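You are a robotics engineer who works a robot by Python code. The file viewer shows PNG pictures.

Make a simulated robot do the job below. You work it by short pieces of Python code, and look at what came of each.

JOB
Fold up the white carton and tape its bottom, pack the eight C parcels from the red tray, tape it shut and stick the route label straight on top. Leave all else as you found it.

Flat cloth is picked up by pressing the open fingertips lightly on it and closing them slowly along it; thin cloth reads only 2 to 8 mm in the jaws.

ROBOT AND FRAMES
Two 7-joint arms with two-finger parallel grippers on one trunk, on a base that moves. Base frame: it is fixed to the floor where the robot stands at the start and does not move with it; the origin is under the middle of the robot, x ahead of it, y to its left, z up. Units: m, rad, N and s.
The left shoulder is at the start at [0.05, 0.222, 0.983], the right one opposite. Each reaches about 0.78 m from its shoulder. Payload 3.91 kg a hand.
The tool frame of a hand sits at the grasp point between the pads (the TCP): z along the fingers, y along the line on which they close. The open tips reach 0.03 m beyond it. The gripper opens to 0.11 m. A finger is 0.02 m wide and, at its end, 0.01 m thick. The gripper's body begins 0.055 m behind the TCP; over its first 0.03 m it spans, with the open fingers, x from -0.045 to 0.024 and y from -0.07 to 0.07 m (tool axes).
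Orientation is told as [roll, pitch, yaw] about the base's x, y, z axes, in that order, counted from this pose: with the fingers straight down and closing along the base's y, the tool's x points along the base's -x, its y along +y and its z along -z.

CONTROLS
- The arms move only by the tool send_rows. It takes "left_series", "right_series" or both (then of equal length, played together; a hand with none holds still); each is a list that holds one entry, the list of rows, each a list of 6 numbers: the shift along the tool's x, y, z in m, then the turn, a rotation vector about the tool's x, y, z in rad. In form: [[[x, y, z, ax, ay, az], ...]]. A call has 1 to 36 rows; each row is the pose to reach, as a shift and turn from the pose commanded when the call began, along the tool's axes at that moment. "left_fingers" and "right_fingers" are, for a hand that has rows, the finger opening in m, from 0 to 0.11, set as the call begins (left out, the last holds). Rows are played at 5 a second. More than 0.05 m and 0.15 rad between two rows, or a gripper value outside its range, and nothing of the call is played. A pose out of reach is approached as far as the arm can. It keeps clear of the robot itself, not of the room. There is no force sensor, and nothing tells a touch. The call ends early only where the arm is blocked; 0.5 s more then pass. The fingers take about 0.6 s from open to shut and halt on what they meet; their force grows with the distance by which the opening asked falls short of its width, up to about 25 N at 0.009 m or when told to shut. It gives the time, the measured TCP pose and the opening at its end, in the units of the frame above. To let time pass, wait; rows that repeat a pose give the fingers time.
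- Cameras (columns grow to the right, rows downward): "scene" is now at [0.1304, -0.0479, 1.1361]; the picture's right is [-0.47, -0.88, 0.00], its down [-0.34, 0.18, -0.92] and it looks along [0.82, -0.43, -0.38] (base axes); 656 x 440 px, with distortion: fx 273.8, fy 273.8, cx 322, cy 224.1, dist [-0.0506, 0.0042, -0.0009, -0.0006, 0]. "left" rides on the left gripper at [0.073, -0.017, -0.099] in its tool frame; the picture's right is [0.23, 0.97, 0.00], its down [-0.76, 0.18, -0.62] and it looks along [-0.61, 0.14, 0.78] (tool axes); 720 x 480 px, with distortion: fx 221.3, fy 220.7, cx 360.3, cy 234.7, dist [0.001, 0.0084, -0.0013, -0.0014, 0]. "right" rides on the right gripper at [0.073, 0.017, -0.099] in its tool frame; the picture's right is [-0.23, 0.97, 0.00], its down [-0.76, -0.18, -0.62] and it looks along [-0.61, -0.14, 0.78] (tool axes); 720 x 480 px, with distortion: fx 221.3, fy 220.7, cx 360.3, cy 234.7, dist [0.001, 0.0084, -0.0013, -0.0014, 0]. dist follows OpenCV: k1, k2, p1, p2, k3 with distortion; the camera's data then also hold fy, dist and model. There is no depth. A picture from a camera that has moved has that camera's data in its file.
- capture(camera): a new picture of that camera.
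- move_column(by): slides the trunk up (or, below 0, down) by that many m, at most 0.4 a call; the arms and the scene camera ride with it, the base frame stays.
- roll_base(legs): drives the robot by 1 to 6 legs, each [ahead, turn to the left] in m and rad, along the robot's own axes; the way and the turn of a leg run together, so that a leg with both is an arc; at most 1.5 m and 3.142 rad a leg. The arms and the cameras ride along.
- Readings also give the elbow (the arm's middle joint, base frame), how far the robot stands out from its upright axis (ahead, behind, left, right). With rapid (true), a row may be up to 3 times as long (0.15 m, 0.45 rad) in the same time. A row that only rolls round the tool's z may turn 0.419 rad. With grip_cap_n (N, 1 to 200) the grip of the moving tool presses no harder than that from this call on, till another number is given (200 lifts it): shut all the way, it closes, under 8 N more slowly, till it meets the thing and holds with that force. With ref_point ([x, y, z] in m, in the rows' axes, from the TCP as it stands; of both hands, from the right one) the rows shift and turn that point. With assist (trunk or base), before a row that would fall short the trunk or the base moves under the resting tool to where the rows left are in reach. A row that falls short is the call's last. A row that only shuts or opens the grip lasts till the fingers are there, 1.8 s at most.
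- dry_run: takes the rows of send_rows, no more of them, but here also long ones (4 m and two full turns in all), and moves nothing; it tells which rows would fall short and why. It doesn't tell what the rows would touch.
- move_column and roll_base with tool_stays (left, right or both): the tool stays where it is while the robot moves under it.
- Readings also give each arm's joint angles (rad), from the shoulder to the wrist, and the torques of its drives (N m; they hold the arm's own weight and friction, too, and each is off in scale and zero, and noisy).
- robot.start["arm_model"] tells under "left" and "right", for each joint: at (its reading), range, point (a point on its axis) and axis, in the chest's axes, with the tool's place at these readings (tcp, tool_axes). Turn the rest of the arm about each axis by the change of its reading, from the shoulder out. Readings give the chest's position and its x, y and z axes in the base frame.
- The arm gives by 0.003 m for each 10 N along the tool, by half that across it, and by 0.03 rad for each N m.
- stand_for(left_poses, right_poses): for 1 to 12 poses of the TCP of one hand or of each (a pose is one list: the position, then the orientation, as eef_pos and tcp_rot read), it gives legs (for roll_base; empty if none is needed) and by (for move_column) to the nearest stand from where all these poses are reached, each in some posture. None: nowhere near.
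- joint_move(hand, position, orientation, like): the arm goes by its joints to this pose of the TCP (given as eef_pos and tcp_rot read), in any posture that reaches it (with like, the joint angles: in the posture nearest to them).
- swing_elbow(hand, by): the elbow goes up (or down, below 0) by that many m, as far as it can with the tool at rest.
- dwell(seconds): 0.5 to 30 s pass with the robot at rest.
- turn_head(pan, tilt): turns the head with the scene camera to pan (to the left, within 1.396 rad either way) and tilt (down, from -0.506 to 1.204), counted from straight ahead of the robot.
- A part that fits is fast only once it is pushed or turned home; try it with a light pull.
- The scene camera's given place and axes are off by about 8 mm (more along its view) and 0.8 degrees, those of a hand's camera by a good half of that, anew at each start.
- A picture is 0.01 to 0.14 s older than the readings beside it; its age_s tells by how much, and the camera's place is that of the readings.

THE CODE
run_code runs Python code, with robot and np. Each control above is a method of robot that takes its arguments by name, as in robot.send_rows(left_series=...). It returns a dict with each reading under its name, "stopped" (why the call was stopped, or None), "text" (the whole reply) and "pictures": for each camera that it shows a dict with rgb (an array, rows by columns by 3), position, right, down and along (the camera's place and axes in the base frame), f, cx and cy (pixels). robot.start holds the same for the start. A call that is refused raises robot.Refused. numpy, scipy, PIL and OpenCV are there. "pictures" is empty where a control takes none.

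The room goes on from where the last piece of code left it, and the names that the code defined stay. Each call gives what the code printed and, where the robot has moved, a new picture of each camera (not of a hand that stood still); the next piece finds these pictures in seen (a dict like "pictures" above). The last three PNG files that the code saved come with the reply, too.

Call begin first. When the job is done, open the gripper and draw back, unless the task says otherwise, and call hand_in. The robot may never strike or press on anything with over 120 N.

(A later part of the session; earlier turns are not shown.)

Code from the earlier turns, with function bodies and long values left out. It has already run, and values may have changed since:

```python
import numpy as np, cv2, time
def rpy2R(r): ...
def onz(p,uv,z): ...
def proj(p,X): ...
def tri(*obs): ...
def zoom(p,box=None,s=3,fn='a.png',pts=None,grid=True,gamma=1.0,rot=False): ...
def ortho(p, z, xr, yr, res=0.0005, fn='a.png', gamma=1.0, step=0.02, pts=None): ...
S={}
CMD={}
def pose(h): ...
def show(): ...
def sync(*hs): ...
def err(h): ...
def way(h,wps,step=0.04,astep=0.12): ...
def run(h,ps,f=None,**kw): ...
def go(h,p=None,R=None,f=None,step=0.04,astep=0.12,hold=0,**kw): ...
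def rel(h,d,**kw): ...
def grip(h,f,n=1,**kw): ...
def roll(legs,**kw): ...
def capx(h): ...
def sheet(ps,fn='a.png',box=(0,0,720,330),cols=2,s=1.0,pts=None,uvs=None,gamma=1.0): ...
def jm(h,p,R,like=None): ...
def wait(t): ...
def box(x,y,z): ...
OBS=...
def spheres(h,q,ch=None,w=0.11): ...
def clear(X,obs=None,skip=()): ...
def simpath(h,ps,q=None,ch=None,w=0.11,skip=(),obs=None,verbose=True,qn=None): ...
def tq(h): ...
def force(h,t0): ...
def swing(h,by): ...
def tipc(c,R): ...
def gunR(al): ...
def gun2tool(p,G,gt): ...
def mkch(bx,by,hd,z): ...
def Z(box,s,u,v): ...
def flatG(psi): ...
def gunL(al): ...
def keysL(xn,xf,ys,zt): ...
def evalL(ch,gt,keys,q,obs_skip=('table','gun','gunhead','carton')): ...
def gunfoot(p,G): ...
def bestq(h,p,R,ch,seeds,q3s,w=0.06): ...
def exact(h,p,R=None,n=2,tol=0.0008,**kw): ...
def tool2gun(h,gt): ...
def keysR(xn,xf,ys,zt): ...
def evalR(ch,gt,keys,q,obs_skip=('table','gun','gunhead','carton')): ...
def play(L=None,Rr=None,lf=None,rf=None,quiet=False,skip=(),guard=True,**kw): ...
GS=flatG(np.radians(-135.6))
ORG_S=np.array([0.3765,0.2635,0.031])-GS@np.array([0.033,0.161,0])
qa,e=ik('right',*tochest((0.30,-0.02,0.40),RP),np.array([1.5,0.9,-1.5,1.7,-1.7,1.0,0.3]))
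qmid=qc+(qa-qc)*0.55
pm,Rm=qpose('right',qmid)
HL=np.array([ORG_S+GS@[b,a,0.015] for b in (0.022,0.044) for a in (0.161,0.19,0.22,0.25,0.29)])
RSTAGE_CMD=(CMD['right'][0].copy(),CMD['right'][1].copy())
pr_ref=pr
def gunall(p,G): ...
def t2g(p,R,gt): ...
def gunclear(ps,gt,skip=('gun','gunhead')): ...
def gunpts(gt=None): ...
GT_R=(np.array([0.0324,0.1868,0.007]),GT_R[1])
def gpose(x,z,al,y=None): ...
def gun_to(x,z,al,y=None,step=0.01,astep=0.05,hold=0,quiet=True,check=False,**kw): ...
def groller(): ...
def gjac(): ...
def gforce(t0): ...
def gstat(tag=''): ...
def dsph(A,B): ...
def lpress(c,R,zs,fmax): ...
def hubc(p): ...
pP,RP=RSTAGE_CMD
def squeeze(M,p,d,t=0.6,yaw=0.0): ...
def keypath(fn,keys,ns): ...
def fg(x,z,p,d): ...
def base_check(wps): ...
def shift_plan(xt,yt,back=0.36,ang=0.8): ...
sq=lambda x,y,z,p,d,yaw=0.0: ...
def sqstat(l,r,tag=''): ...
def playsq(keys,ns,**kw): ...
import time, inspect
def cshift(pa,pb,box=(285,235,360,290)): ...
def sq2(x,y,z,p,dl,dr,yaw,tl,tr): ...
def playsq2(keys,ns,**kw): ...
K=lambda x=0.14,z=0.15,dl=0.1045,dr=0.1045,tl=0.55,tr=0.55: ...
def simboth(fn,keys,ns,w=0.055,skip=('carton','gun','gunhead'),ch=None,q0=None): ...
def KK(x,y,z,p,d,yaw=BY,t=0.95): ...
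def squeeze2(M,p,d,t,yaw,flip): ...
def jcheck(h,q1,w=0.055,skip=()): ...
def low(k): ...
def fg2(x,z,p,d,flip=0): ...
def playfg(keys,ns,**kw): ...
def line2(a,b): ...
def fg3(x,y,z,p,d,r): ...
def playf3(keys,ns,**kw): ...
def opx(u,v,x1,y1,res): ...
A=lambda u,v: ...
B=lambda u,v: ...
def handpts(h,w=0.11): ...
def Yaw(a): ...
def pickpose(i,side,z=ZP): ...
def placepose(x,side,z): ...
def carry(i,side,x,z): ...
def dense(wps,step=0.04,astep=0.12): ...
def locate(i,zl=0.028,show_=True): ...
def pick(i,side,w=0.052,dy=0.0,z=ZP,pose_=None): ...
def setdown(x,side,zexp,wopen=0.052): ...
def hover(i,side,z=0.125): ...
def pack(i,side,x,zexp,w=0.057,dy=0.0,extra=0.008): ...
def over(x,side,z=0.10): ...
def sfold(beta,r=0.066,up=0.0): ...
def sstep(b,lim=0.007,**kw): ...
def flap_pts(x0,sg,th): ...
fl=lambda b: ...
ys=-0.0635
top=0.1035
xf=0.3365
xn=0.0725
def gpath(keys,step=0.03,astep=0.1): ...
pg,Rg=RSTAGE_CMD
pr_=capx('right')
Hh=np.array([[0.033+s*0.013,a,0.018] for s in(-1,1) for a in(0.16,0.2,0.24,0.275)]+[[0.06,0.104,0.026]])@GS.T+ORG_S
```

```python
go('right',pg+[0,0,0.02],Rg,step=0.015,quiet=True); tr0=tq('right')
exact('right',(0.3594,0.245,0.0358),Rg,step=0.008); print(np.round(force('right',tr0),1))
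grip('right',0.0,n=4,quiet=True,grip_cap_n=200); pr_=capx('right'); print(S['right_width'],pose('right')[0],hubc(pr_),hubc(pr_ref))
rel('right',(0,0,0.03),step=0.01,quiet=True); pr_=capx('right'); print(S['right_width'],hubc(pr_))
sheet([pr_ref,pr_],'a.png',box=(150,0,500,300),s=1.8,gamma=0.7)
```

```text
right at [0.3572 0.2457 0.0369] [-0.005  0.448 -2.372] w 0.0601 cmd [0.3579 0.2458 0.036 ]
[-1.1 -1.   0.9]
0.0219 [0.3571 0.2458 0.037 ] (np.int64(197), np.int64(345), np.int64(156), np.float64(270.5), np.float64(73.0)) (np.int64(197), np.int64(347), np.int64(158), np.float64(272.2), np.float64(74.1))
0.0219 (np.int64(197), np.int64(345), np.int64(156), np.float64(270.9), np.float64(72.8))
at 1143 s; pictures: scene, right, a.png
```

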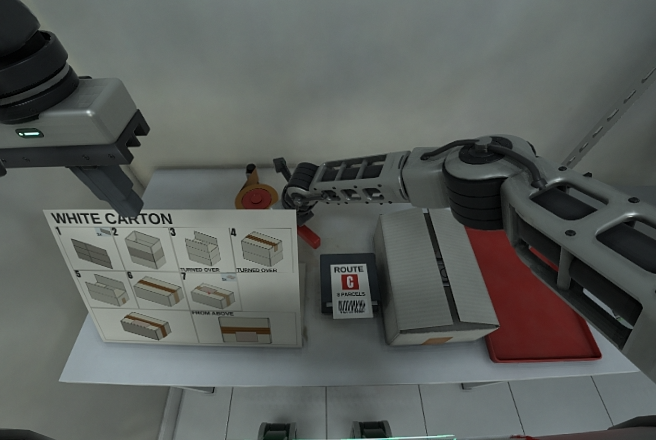

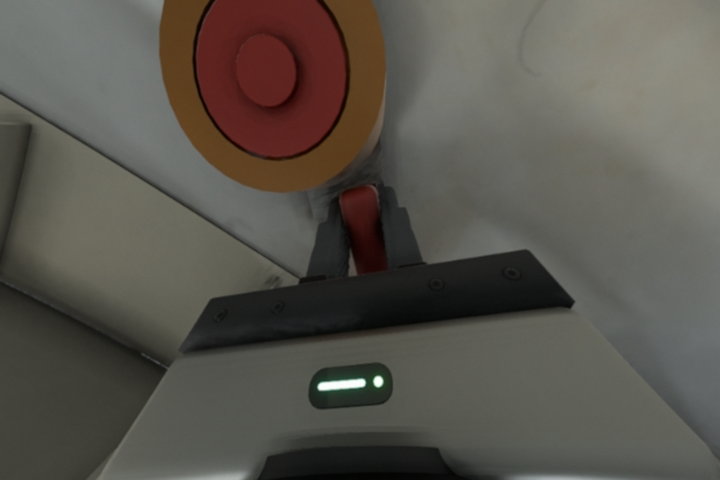

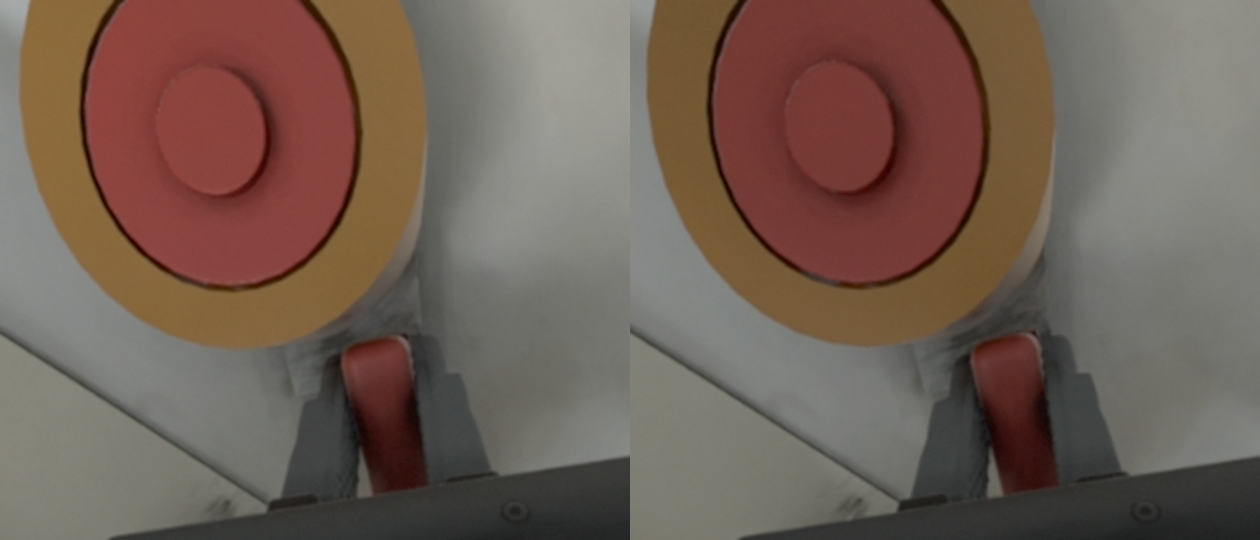

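```python
RG2=np.array([0.3571,0.2458,0.037]); GT_R=(GT_R[0]+[0,0.0008,0],GT_R[1])
GC={}
tgt=gun2tool((0.41,ys,0.17),gunR(0.1),GT_R); print(tgt[0])
P=way('right',[((0.375,0.215,0.16),Rg),((0.37,0.10,0.30),Rg),((0.37,0.02,0.35),Rg),tgt],0.035,0.1)
qs,me,mm,wo=simpath('right',P,w=0.03,skip=['gun','gunhead','table']); gc=gunclear(P[2:],GT_R); print(gc)
if gc[0]>0.02 and me<0.003: run('right',P,quiet=True); GC.update(x=0.41,z=0.17,al=0.1); print(groller(),S['right_width'],hubc(capx('right'))); show()
```

```text
[ 0.4235 -0.0705  0.3599]
right n 38 ikerr 0.000 margin 0.38 clear (0.033, 'card', 0) q [ 1.53  0.69 -1.7   0.74 -0.34  1.42  1.39]
(0.033, 'wall', 16)
(array([ 0.4096, -0.0654,  0.1692]), 0.101) 0.0219 (np.int64(199), np.int64(345), np.int64(155), np.float64(272.9), np.float64(71.3))
left [0.1403 0.3682 0.399 ] [-0.002  0.001 -0.002] w 0.0 q [1.686, 1.058, -1.292, 2.307, 1.878, -1.806, 1.293] elb [0.0483 0.6307 0.517 ]
right [ 0.4229 -0.0722  0.3591] [-0.23  -1.109  1.771] w 0.0219 q [1.524, 0.691, -1.689, 0.744, -0.351, 1.422, 1.388] elb [ 0.1242 -0.2346  0.4783]
base [-0.163   0.1585  0.    ] chest [-0.1655  0.1597  0.4906] travel [-0.483, 0.0] t 1151.3
at 1151 s; pictures: scene, right
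```

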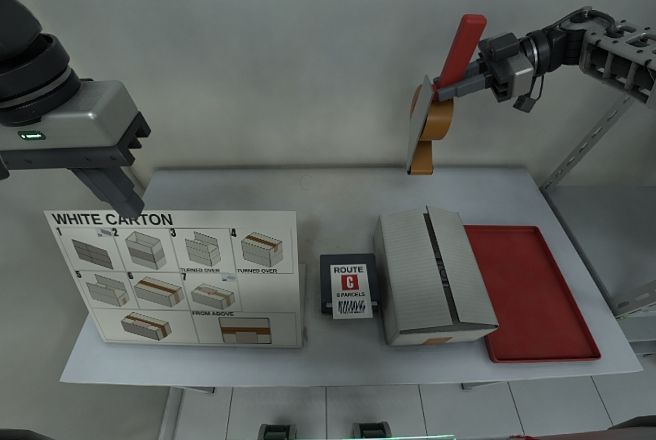

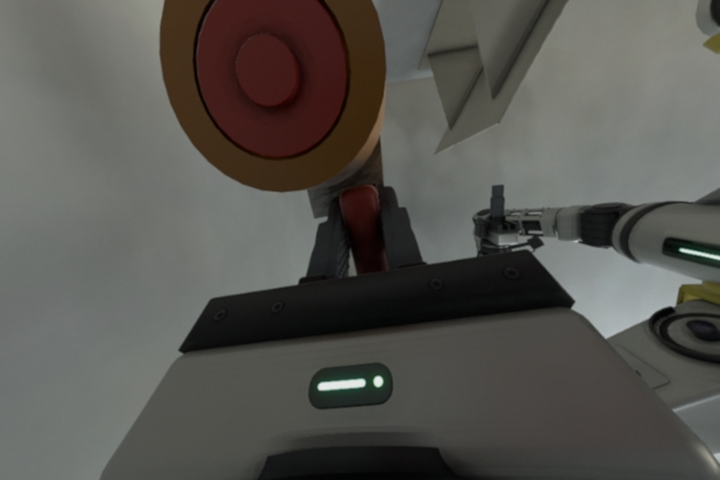

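```python
RHd=rpy2R([0,-0.6,-0.95]); top=0.104
hp=tipc((0.148,ys,top+0.013),RHd)
run('left',way('left',[((0.16,0.2,0.38),rpy2R([0,-0.3,-0.5])),(hp[0]+[0,0.03,0.18],RHd),(hp[0]+[0,0,0.045],RHd)],0.035),0.07,quiet=True)
go('left',hp[0]+[0,0,0.035],RHd,quiet=True); off=-0.8*err('left')[0]*[1,1,0]; tl0=tq('left'); print(off); show()
lpress((0.148,ys),RHd,[top+0.035,top+0.025,top+0.018,top+0.013,top+0.009,top+0.006,top+0.003],14)
pl_=capx('left'); ps=capx('scene')
```

```text
[ 0.0012  0.0002 -0.    ]
left [ 0.1402 -0.055   0.17  ] [-0.002 -0.601 -0.946] w 0.0701 q [1.258, -0.209, -1.885, 1.628, 0.679, -1.061, 1.183] elb [0.1567 0.3029 0.3948]
right [ 0.4234 -0.0723  0.3587] [-0.223 -1.109  1.764] w 0.0219 q [1.538, 0.686, -1.716, 0.735, -0.332, 1.426, 1.386] elb [ 0.1281 -0.2326  0.4789]
base [-0.163   0.1585  0.    ] chest [-0.1652  0.1596  0.4881] travel [-0.483, 0.0] t 1156.1
0.139 tip z 0.1427 [ 0.3 -0.1  3.7] [ 0.4 -0.9  0.8]
0.129 tip z 0.1326 [ 0.3 -1.4  3.6] [ 0.5 -0.1  2.7]
0.122 tip z 0.1262 [ 0.8 -1.6  4.1] [ 1.  -1.8  2.4]
0.11699999999999999 tip z 0.1215 [ 0.6 -2.   4.4] [0.3 1.7 5.8]
0.11299999999999999 tip z 0.1175 [ 0.6 -0.2  4.4] [ 1.5 -2.8  3.5]
0.11 tip z 0.1170 [ 0.5 -0.2  6.9] [ 1.1  0.3 10.3]
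0.107 tip z 0.1157 [-0.6 -0.5  8.6] [ 1.7  1.4 17. ]
at 1161 s; pictures: scene, left
```

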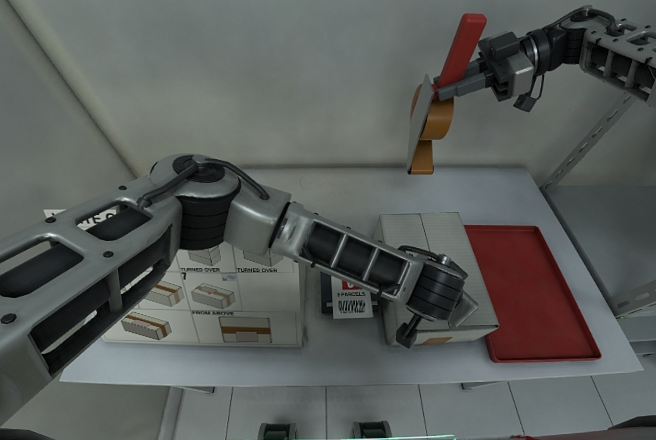

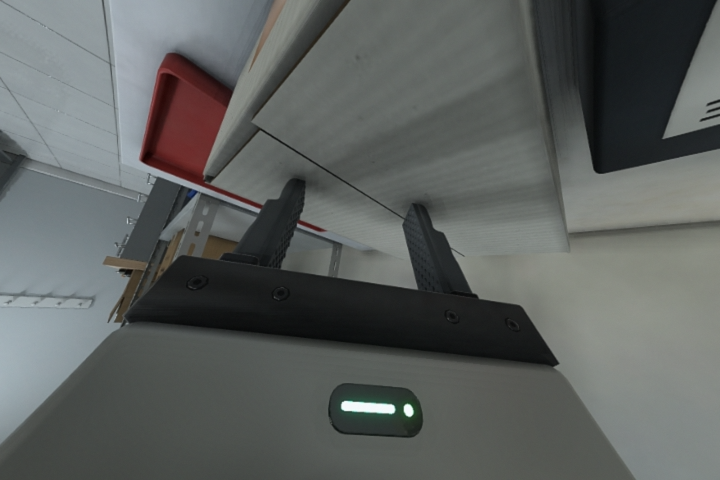

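```python
ortho(ps,0.1025,(0.05,0.38),(-0.19,0.07),res=0.00033,fn='a.png',gamma=0.7)
print(onz(pl_,[(252,122),(258,129),(330,173),(400,216),(464,255)],0.1025))
print(tri((pl_,(464,255)),(ps,(421,213))))
zoom(ps,(370,195,480,280),8,'b.png',gamma=0.7,pts=proj(ps,[[0.333,ys,0.1025],[0.25,ys,0.1025]]))
```

```text
[[ 0.0777 -0.0655  0.1025]
 [ 0.0813 -0.0677  0.1025]
 [ 0.1256 -0.0672  0.1025]
 [ 0.2006 -0.0667  0.1025]
 [ 0.3393 -0.0654  0.1025]]
(array([ 0.3343, -0.0655,  0.1041]), [0.0018, 0.0018])
at 1161 s; pictures: a.png, b.png
```

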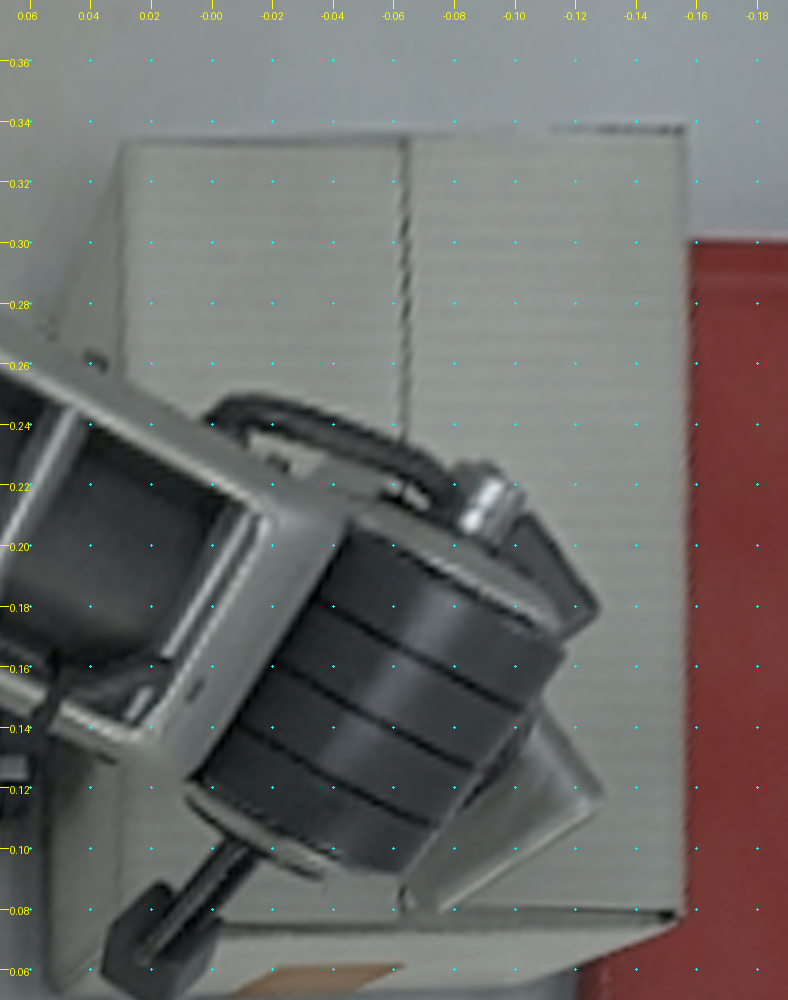

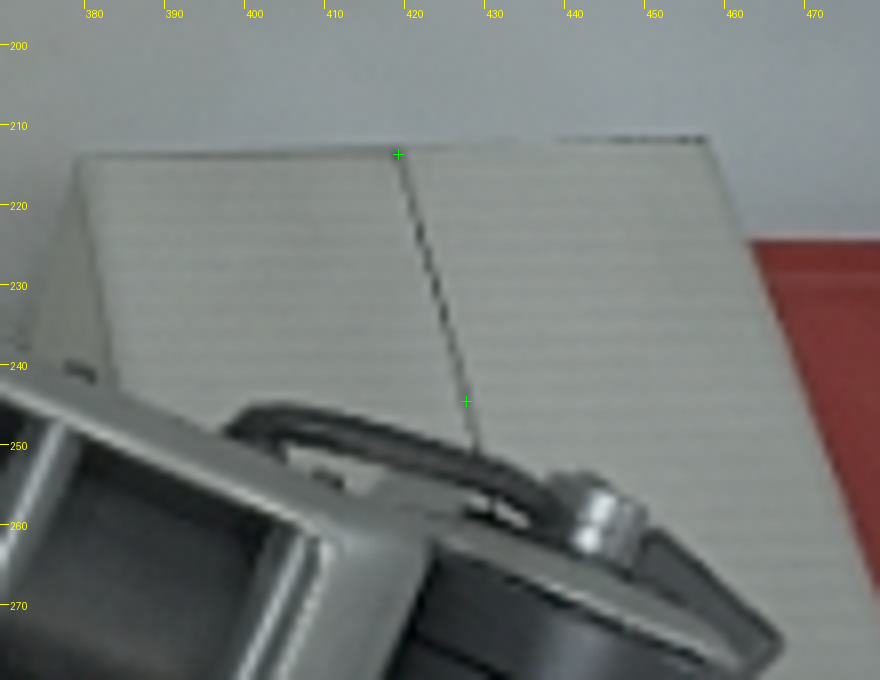

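```python
ys=-0.0645; top=0.103; xfo=0.338; xno=0.0735
OBS['carton']=box((0.073,0.338),(-0.157,0.032),(0,0.104))
gun_to(0.385,0.10,0.1,step=0.025,check=True); gun_to(0.375,0.049,0.1,step=0.02,check=True); print(groller())
gun_to(0.362,0.049,0.1,step=0.006); tr0=tq('right'); gstat()
for x in(0.357,0.353,0.349,0.346):
    gun_to(x,0.049,0.1,step=0.004); gstat()
show()
```

```text
gunclear (0.035, 'carton', 2)
gunclear (0.025, 'carton', 2)
(array([ 0.3745, -0.0658,  0.0491]), 0.1)
 cmd x 0.3620 z 0.0490 al 0.10 err mm [ 0.2 -2.6  1.3] dal -0.001 F [-0. -0. -0.] w 0.0219 FL [ 1.4  1.9 16.2]
 cmd x 0.3570 z 0.0490 al 0.10 err mm [-0.2 -1.4  1. ] dal -0.001 F [-0.4  0.3 -0.5] w 0.0219 FL [ 1.3  1.9 16.4]
 cmd x 0.3530 z 0.0490 al 0.10 err mm [-1.  -0.8  2. ] dal -0.001 F [-0.2  0.5 -0.4] w 0.0219 FL [ 1.7  1.2 15.5]
 cmd x 0.3490 z 0.0490 al 0.10 err mm [ 2.8 -0.3  1.3] dal 0.012 F [ 1.5  0.6 -0.5] w 0.0219 FL [ 1.3  0.8 15.5]
 cmd x 0.3460 z 0.0490 al 0.10 err mm [ 4.7 -0.8  0.9] dal 0.023 F [ 3.  -0.5  0.5] w 0.0219 FL [ 1.8  0.4 15.3]
left [ 0.1412 -0.0553  0.1313] [-0.002 -0.612 -0.952] w 0.0694 q [1.183, -0.22, -1.951, 1.543, 0.593, -0.984, 1.197] elb [0.1479 0.2999 0.376 ]
right [ 0.3598 -0.0714  0.2401] [-0.277 -1.101  1.816] w 0.0219 q [1.288, 0.869, -1.691, 1.059, -0.344, 1.178, 1.182] elb [ 0.0849 -0.2757  0.4269]
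base [-0.1629  0.1585  0.    ] chest [-0.1661  0.1603  0.4897] travel [-0.483, 0.0] t 1167.1
at 1167 s; pictures: scene, right
```

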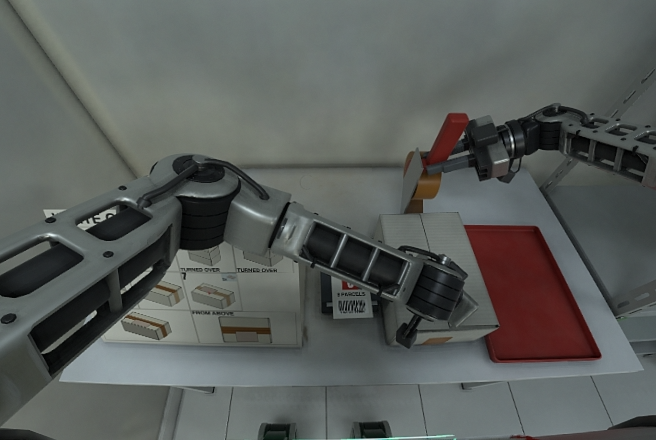

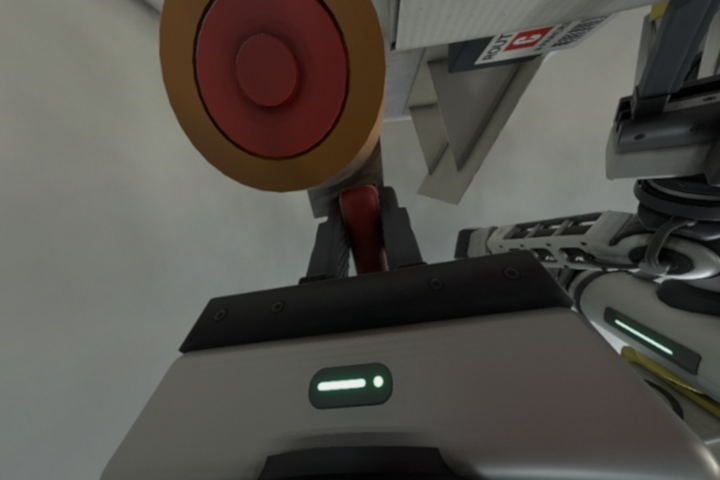

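```python
gun_to(0.3435,0.049,0.1,step=0.003); gstat(); gun_to(0.3415,0.049,0.1,step=0.003,hold=2); gstat()
for z in(0.058,0.07,0.082,0.094):
    gun_to(0.3415,z,0.1,step=0.004); gstat()
print(hubc(capx('right')))
```

```text
cmd x 0.3435 z 0.0490 al 0.10 err mm [ 6.6 -0.6  1.3] dal 0.029 F [4.1 0.4 0.5] w 0.022 FL [ 1.2  1.7 16.4]
 cmd x 0.3415 z 0.0490 al 0.10 err mm [ 7.8 -0.6  1.5] dal 0.032 F [ 4.4  0.2 -0.2] w 0.022 FL [ 1.5  0.6 15.4]
 cmd x 0.3415 z 0.0580 al 0.10 err mm [6.8 0.5 1.2] dal 0.029 F [ 4.  -0.1 -0.4] w 0.022 FL [ 1.1  2.3 17. ]
 cmd x 0.3415 z 0.0700 al 0.10 err mm [ 7.6 -0.6  1.2] dal 0.027 F [ 3.4 -0.4 -0.3] w 0.022 FL [ 0.9  1.4 16.3]
 cmd x 0.3415 z 0.0820 al 0.10 err mm [ 7.4 -1.5  1. ] dal 0.026 F [ 3.4 -0.4 -0.3] w 0.022 FL [ 1.   1.8 16.5]
 cmd x 0.3415 z 0.0940 al 0.10 err mm [ 7.3 -0.7  0.1] dal 0.026 F [ 3.1 -0.7  0.1] w 0.022 FL [ 1.4  0.6 15.1]
(np.int64(196), np.int64(343), np.int64(157), np.float64(270.9), np.float64(74.4))
at 1172 s; pictures: scene, right
```

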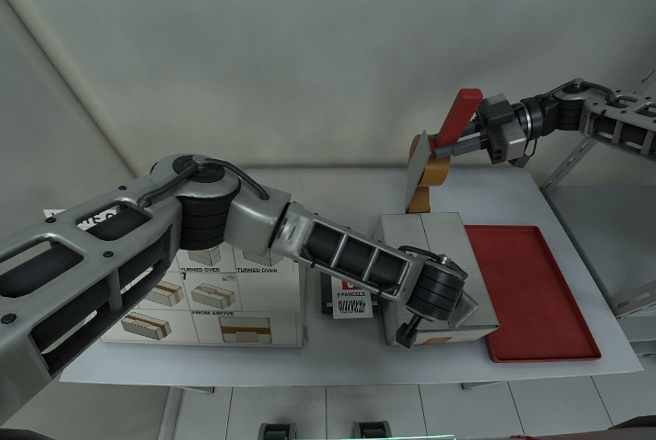

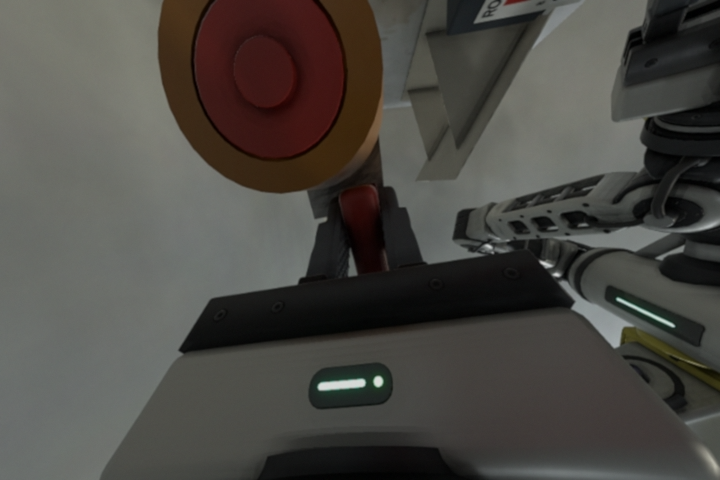

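```python
for x,z in((0.341,0.100),(0.340,0.105),(0.338,0.1085),(0.334,0.110),(0.328,0.110),(0.32,0.109),(0.305,0.1085),(0.29,0.1085)):
    gun_to(x,z,0.1,step=0.004); gstat()
    if np.linalg.norm(gforce(tr0))>16: break
ps=capx('scene'); zoom(ps,(370,170,480,260),8,'a.png',gamma=0.7)
```

```text
cmd x 0.3410 z 0.1000 al 0.10 err mm [ 6.1 -0.8  1.1] dal 0.028 F [ 3.6 -0.6  1. ] w 0.022 FL [ 1.1  1.5 16.2]
 cmd x 0.3400 z 0.1050 al 0.10 err mm [ 3.5 -3.4  2.2] dal 0.021 F [ 2.3 -0.7  2.5] w 0.022 FL [ 1.7  1.1 16.4]
 cmd x 0.3380 z 0.1085 al 0.10 err mm [ 2.6 -2.1  1.5] dal 0.017 F [ 2.3 -0.1  1.2] w 0.022 FL [ 1.2  1.4 16.1]
 cmd x 0.3340 z 0.1100 al 0.10 err mm [ 4.2 -0.9  1.3] dal 0.017 F [ 1.8 -0.6  3.3] w 0.022 FL [ 1.3  1.6 16.3]
 cmd x 0.3280 z 0.1100 al 0.10 err mm [ 0.3 -0.4  4.6] dal 0.003 F [-0.6 -1.4  8.4] w 0.0215 FL [ 2.4 -0.6 14.6]
 cmd x 0.3200 z 0.1090 al 0.10 err mm [0.9 0.5 5.8] dal 0.004 F [-0.  -1.2  9.6] w 0.022 FL [ 2.1 -0.1 15. ]
 cmd x 0.3050 z 0.1085 al 0.10 err mm [1.5 0.8 6. ] dal 0.005 F [-0.1 -1.2 10.2] w 0.022 FL [ 2.1  0.  14.9]
 cmd x 0.2900 z 0.1085 al 0.10 err mm [0.1 1.6 6.4] dal 0.005 F [ 0.  -1.4 11.2] w 0.022 FL [ 1.9  1.  15.9]
at 1179 s; pictures: scene, right, a.png
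```

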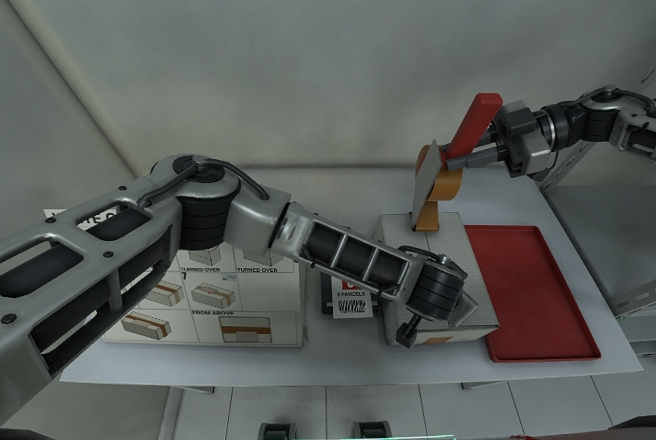

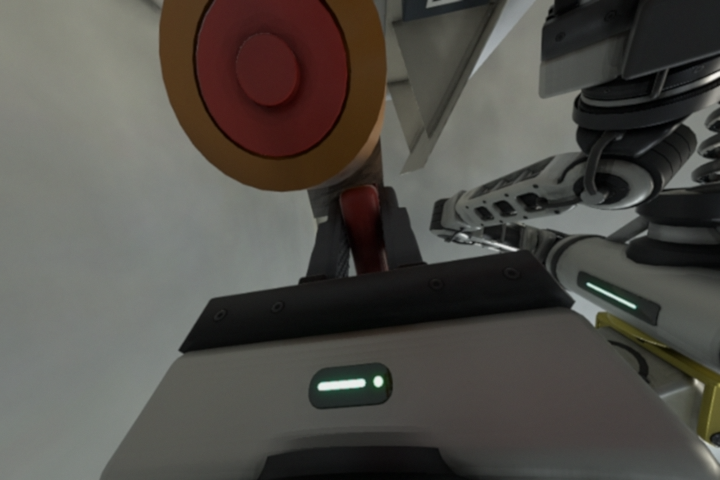

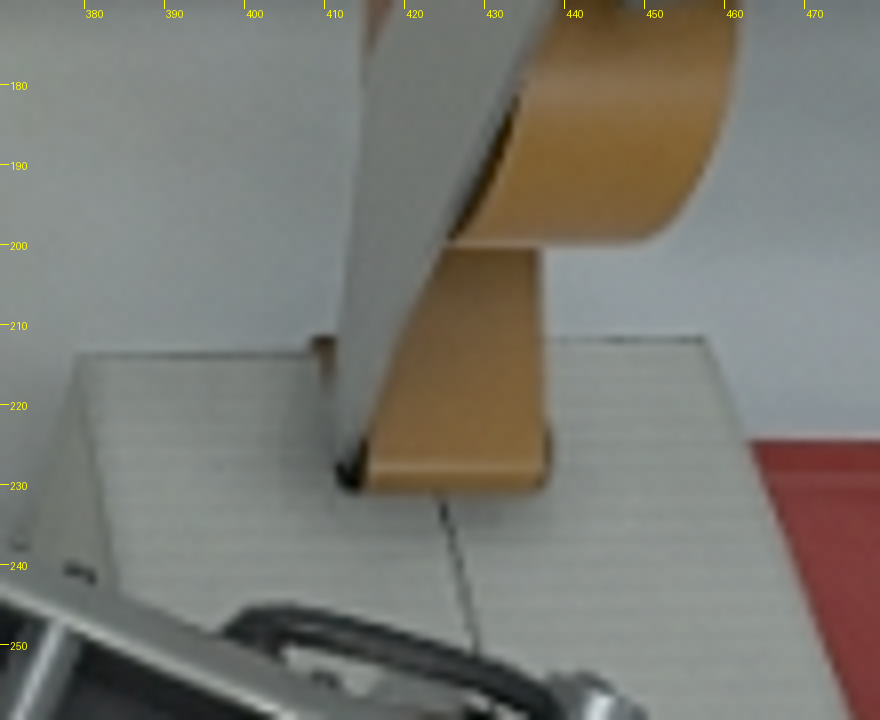

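```python
for x in(0.27,0.25):
    gun_to(x,0.110,0.1,step=0.005); gstat()
go('left',CMD['left'][0]+[0,0,0.03],step=0.008,quiet=True,skip=('carton',))
run('left',way('left',[((0.13,0.03,0.27),RHd),((0.14,0.22,0.38),rpy2R([0,-0.3,-0.6]))],0.035),quiet=True,skip=('carton',)); gstat()
for x,al in((0.23,0.14),(0.21,0.2)):
    gun_to(x,0.110,al,step=0.005,astep=0.02); gstat()
ps=capx('scene'); zoom(ps,(370,170,500,290),7,'a.png',gamma=0.7); show()
```

```text
cmd x 0.2700 z 0.1100 al 0.10 err mm [1.4 0.9 6.5] dal 0.001 F [-0.2 -1.7  9.6] w 0.022 FL [ 1.6  1.5 15.5]
 cmd x 0.2500 z 0.1100 al 0.10 err mm [-0.4  1.1  4.9] dal 0.001 F [-0.1 -1.7 10.7] w 0.022 FL [ 1.7 -0.4 14.7]
 cmd x 0.2500 z 0.1100 al 0.10 err mm [0.3 0.3 4.4] dal -0.001 F [-0.4 -2.7 12.5] w 0.022 FL [-6.5 -3.5  2.3]
 cmd x 0.2300 z 0.1100 al 0.14 err mm [1.8 0.9 4.6] dal 0.005 F [-0.7 -3.2 16. ] w 0.022 FL [-6.3 -3.4  2.4]
 cmd x 0.2100 z 0.1100 al 0.20 err mm [-0.3 -0.7  5.6] dal 0.002 F [-1.5 -4.6 16.7] w 0.022 FL [-6.2 -3.9  1.3]
left [0.1377 0.2206 0.381 ] [-0.005 -0.303 -0.599] w 0.0699 q [1.719, 0.606, -1.4, 2.377, 1.562, -1.539, 1.183] elb [0.1349 0.5361 0.5316]
right [ 0.2038 -0.0725  0.3059] [-0.444 -1.082  1.968] w 0.022 q [1.396, 1.452, -1.745, 1.92, -0.457, 0.909, 1.272] elb [-0.0612 -0.357   0.4771]
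base [-0.163   0.1585  0.    ] chest [-0.1658  0.1593  0.4904] travel [-0.483, 0.0] t 1188.9
at 1189 s; pictures: scene, right, left, a.png
```

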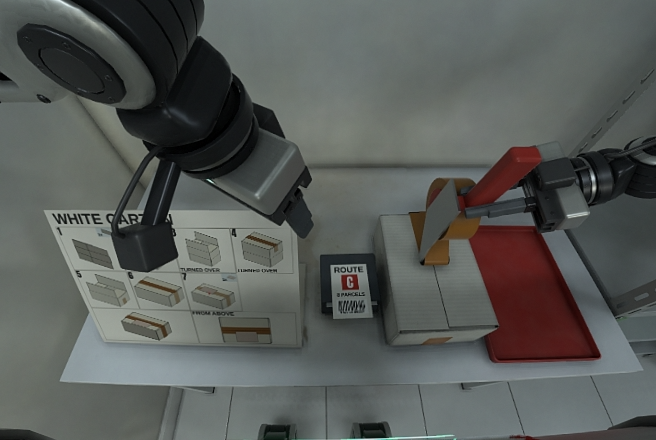

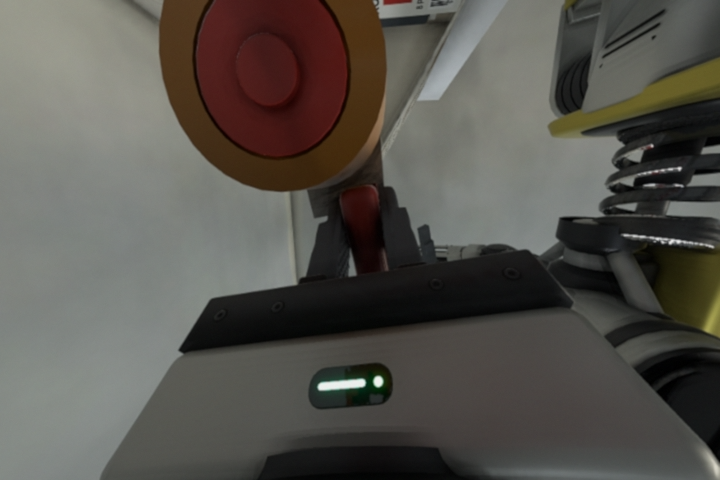

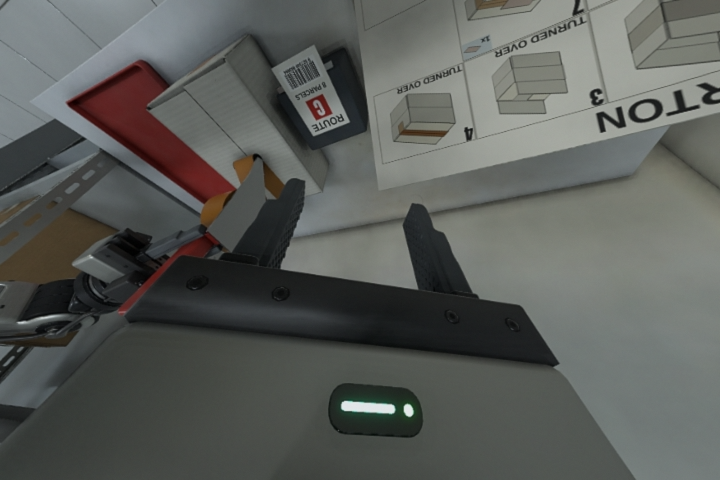

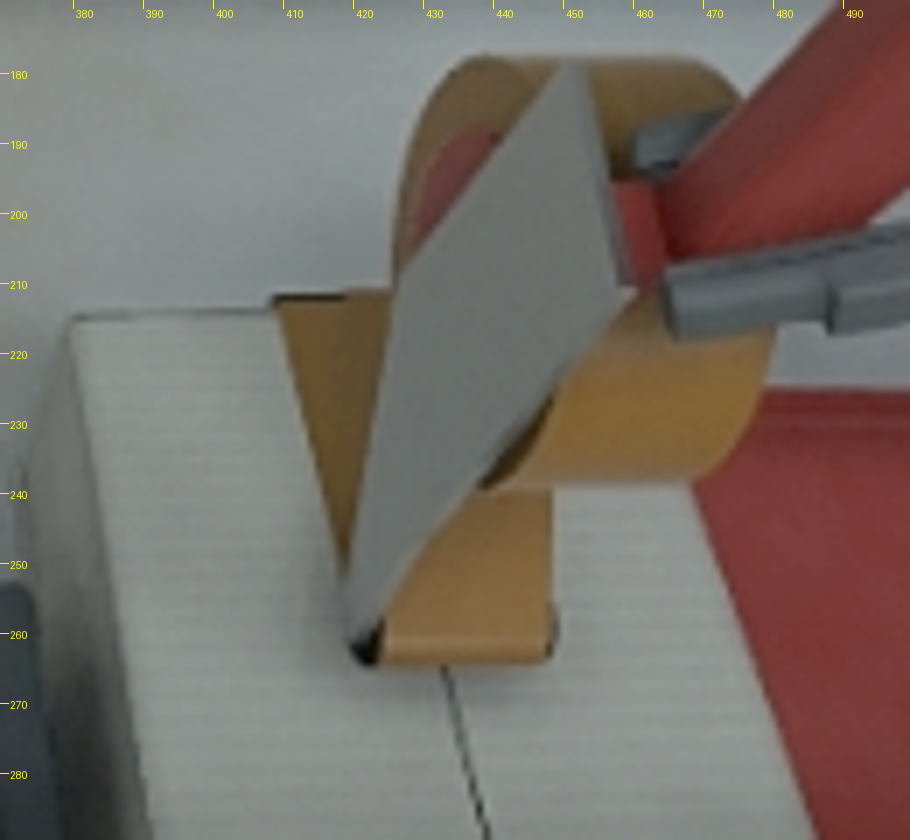

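```python
gun_to(0.21,0.1155,0.2,step=0.003,hold=1); gstat()
roll([[-0.19,0]],tool_stays='right'); wait(.6); sync(); print(groller()); show()
tr0=tq('right'); ps=capx('scene'); ortho(ps,0.103,(0.03,0.36),(-0.19,0.07),res=0.00033,fn='a.png',gamma=0.7)
```

```text
cmd x 0.2100 z 0.1155 al 0.20 err mm [-1.  -0.9  1.4] dal -0.002 F [-1.5 -3.3  5.2] w 0.022 FL [-6.4 -3.1  2.6]
base [-0.3528  0.1601  0.002 ]
(array([ 0.2122, -0.0634,  0.1152]), 0.201)
left [-0.0495  0.2194  0.3805] [-0.005 -0.302 -0.599] w 0.0699 q [1.719, 0.606, -1.4, 2.377, 1.562, -1.539, 1.185] elb [-0.0513  0.5356  0.5319]
right [ 0.2064 -0.0702  0.3055] [-0.44  -1.08   1.954] w 0.022 q [1.395, 0.838, -1.632, 1.007, -0.389, 1.227, 1.253] elb [-0.0938 -0.2691  0.4507]
base [-0.3526  0.1602  0.002 ] chest [-0.3518  0.1598  0.4907] travel [-0.485, -0.002] t 1194.9
at 1195 s; pictures: scene, left, a.png
```

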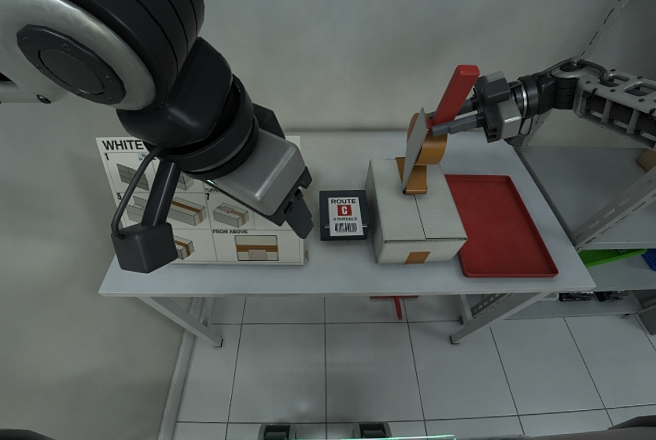

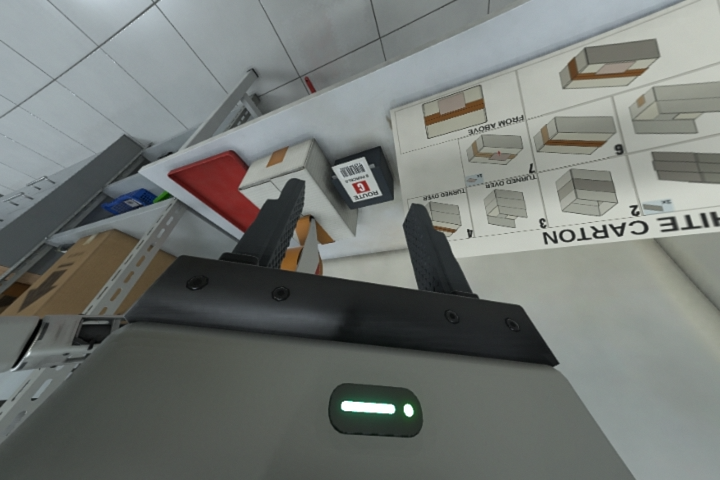

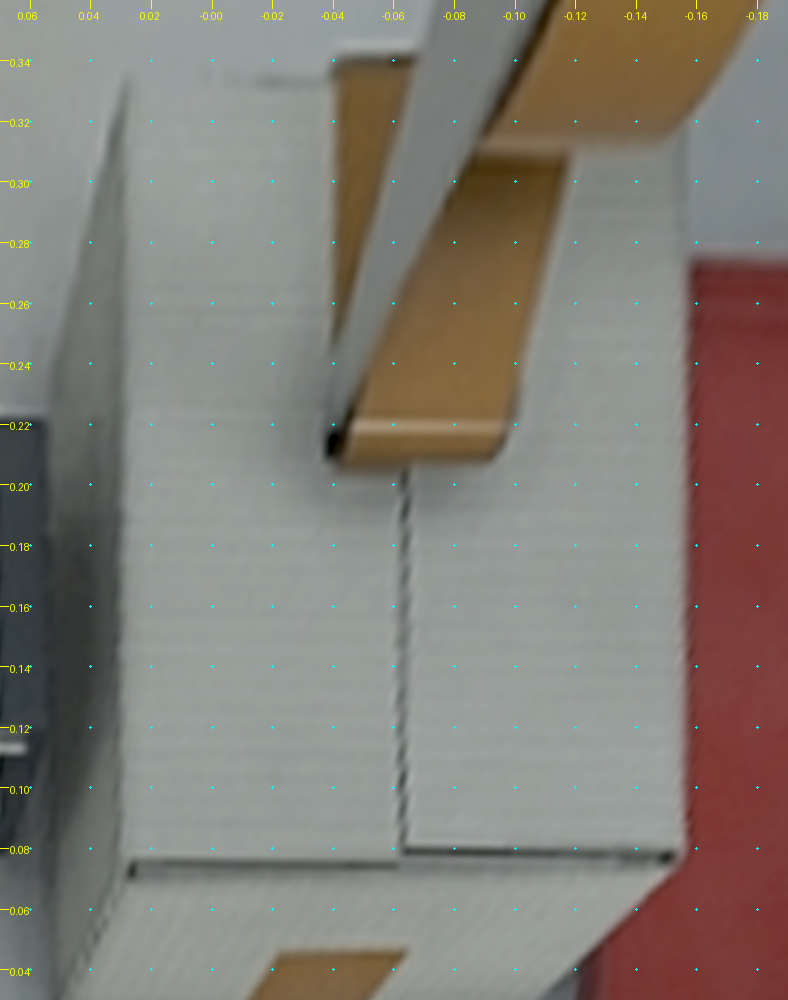

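```python
xn=0.0735; RH3=rpy2R([0,-0.6,-1.0]); c3=(xn+0.048,ys+0.066)
hp=tipc((c3[0],c3[1],top+0.045),RH3)
P=way('left',[((0.06,0.10,0.28),RH3),hp],0.035)
qs,me,mm,wo=simpath('left',P,w=0.07,skip=['gun','gunhead'])
Lsp=spheres('left',simpath('left',[tipc((c3[0],c3[1],top+0.012),RH3)],q=qs[-1],w=0.03,verbose=False)[0][-1],w=0.03)
keys=[(0.21,top+0.012,0.2),(0.15,top+0.012,0.55),(xn+0.01,top+0.012,0.92),(xn-0.012,top,0.92),(xn-0.012,top-0.055,0.92),(xn-0.015,top-0.055,0.5)]
P2=gpath(keys); qr=simpath('right',P2,w=0.03,skip=['gun','gunhead'])[0]
dd=lambda A_,B_:(np.linalg.norm(A_[:,None,:3]-B_[None,:,:3],axis=2)-A_[:,None,3]-B_[None,:,3]).min()
print('left vs gun',np.round([dd(Lsp,gunall(*t2g(p,R,GT_R))) for p,R in P2],3)); print('left vs right arm',min(dd(Lsp,spheres('right',q,w=0.03)) for q in qr))
run('left',P,0.03,quiet=True); go('left',hp[0]-[0,0,0.015],RH3,quiet=True); off=-0.8*err('left')[0]*[1,1,0]; tl0=tq('left')
lpress(c3,RH3,[top+0.02,top+0.014,top+0.010,top+0.007,top+0.004,top+0.001],13)
```

```text
left n 11 ikerr 0.000 margin 0.18 clear (0.031, 'carton', 10) q [ 1.23  0.02 -1.7   1.32  0.99 -0.8   0.48]
right n 17 ikerr 0.000 margin 0.37 clear (0.105, 'carton', 16) q [ 1.1   1.45 -1.74  1.92 -0.25  0.7   0.59]
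left vs gun [0.069 0.057 0.048 0.04  0.032 0.019 0.013 0.012 0.015 0.018 0.022 0.027 0.021 0.017 0.016 0.016 0.013]
left vs right arm 0.04966714464877512
0.123 tip z 0.1239 [ 1.5 -0.5  0.9] [-0.7  1.3  1.4]
0.11699999999999999 tip z 0.1172 [1.5 1.1 0.2] [-0.8  1.8  0.8]
0.11299999999999999 tip z 0.1171 [ 0.7 -0.4  4. ] [0.7 2.1 6.9]
0.11 tip z 0.1170 [ 0.6 -0.3  6.9] [-1.3  5.5 12. ]
0.107 tip z 0.1168 [ 0.5 -0.2  9.7] [-1.3  6.2 16.6]
at 1202 s; pictures: scene, left
```

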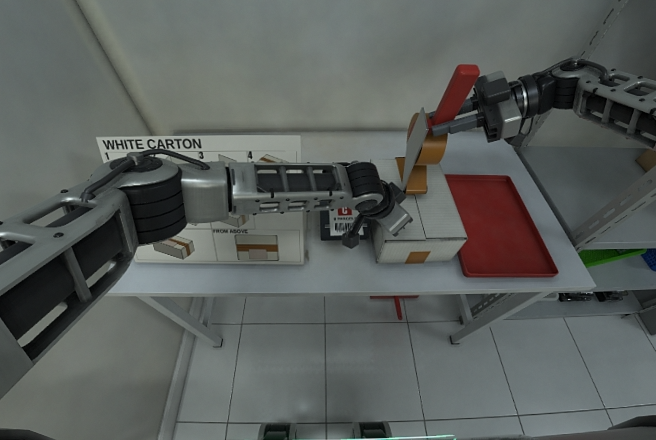

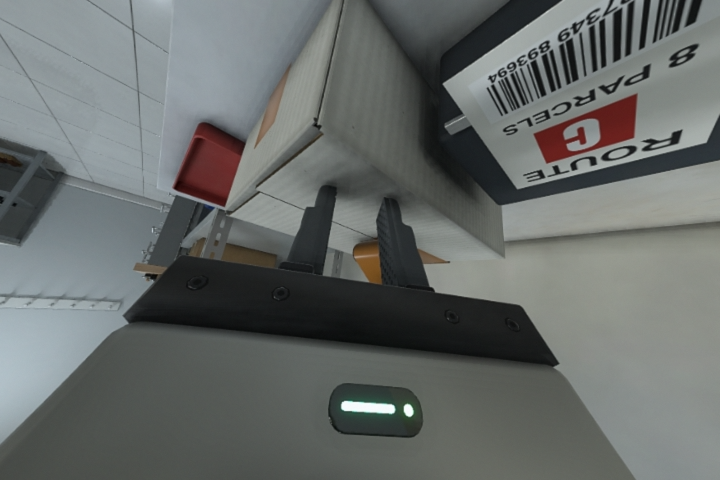

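```python
pl_=capx('left'); print(onz(pl_,[(315,124),(226,210),(256,184)],0.1))
tr0=tq('right'); GC.update(x=0.212,z=0.1152,al=0.2)
gun_to(0.211,0.110,0.2,step=0.003); gstat()
for x,al in((0.19,0.3),(0.165,0.45),(0.14,0.6),(0.115,0.75),(0.095,0.88),(0.085,0.92)):
    gun_to(x,0.1095,al,step=0.005,astep=0.03); gstat()
print(hubc(capx('right')))
```

```text
[[ 0.0739  0.0234  0.1   ]
 [ 0.0768 -0.1591  0.1   ]
 [ 0.0769 -0.0659  0.1   ]]
 cmd x 0.2110 z 0.1100 al 0.20 err mm [-0.3 -0.5  3.2] dal -0.002 F [-0.7  0.1  8.8] w 0.022 FL [-0.2  5.4 15.3]
 cmd x 0.1900 z 0.1095 al 0.30 err mm [ 3.3 -1.9  6.6] dal 0.019 F [ 0.9 -0.2  9. ] w 0.022 FL [ 0.2  4.2 13.9]
 cmd x 0.1650 z 0.1095 al 0.45 err mm [ 3.1 -0.1  5.2] dal 0.017 F [1.5 0.9 7.5] w 0.022 FL [ 0.6  3.5 13.4]
 cmd x 0.1400 z 0.1095 al 0.60 err mm [ 4.3 -1.4  5.2] dal 0.021 F [3.5 1.6 7.4] w 0.022 FL [ 0.4  4.1 14. ]
 cmd x 0.1150 z 0.1095 al 0.75 err mm [ 3.1 -0.2  4.4] dal 0.020 F [9.5 4.3 3. ] w 0.022 FL [ 0.   4.  14.2]
 cmd x 0.0950 z 0.1095 al 0.88 err mm [ 1.3 -1.3  5.2] dal 0.019 F [14.1  5.3 -0.9] w 0.022 FL [-1.6  6.5 16. ]
 cmd x 0.0850 z 0.1095 al 0.92 err mm [ 2.6 -1.   5.6] dal 0.016 F [22.   9.4 -6.6] w 0.022 FL [ 0.2  4.1 13.4]
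(np.int64(196), np.int64(345), np.int64(157), np.float64(270.9), np.float64(73.2))
at 1211 s; pictures: scene, right
```

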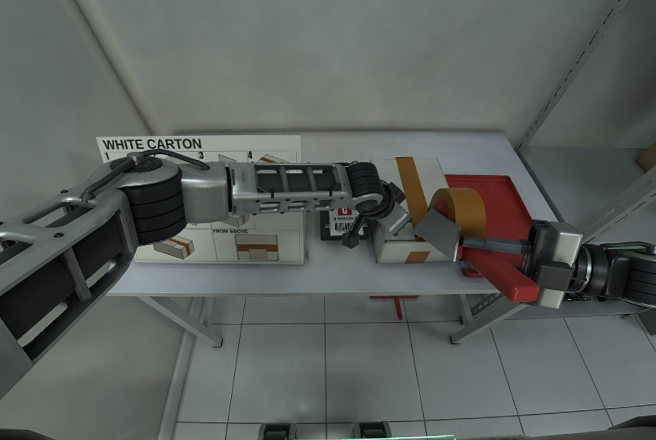

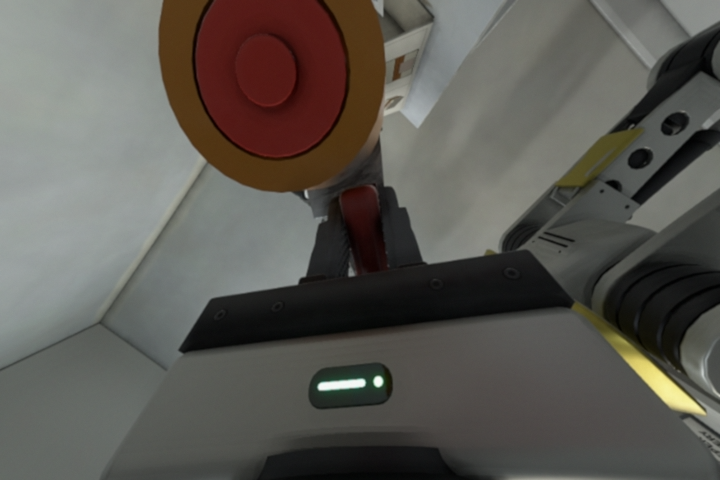

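```python
pl0=capx('left'); ps0=capx('scene')
gun_to(0.08,0.1085,0.92,step=0.004); tr0=tq('right'); gstat('base')
for dx,dz in((-.002,.0045),(-.010,.0025),(-.014,-.0025),(-.013,-.0085),(-.008,-.0105),(-.005,-.0125)):
    gun_to(xn+dx,top+dz,0.92,step=0.003); gstat()
    e=groller()[0]-np.array([GC['x'],ys,GC['z']])
    if e[2]>0.013: print('hanging'); break
pl1=capx('left'); sheet([pl0,pl1],'a.png',box=(170,40,420,290),s=2.6,gamma=0.7)
```

```text
base cmd x 0.0800 z 0.1085 al 0.92 err mm [ 3.4 -1.8  5.8] dal 0.025 F [-0. -0. -0.] w 0.022 FL [-0.2  4.5 14.3]
 cmd x 0.0715 z 0.1075 al 0.92 err mm [ 4.  -0.3  5.9] dal 0.028 F [ 1.6  0.2 -0.4] w 0.022 FL [-0.3  5.1 14.4]
 cmd x 0.0635 z 0.1055 al 0.92 err mm [-1.4 -1.8  0.6] dal -0.008 F [-3.1 -1.  -5. ] w 0.022 FL [-0.8  5.5 14.9]
 cmd x 0.0595 z 0.1005 al 0.92 err mm [-1.2 -1.5  1.3] dal -0.006 F [-0.6 -0.3 -6.5] w 0.022 FL [-0.8  5.  14.8]
 cmd x 0.0605 z 0.0945 al 0.92 err mm [-0.8 -0.1  1.6] dal -0.006 F [-2.1 -0.5 -6.3] w 0.022 FL [ 0.3  3.8 14. ]
 cmd x 0.0655 z 0.0925 al 0.92 err mm [-4.4  1.  -0.2] dal -0.019 F [-5.9 -1.  -5.8] w 0.0219 FL [-1.1  6.1 15.5]
 cmd x 0.0685 z 0.0905 al 0.92 err mm [-6.2  0.3 -2.6] dal -0.022 F [-5.3 -0.1 -6.8] w 0.0224 FL [ 0.7  3.3 13.3]
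at 1217 s; pictures: scene, right, a.png
```

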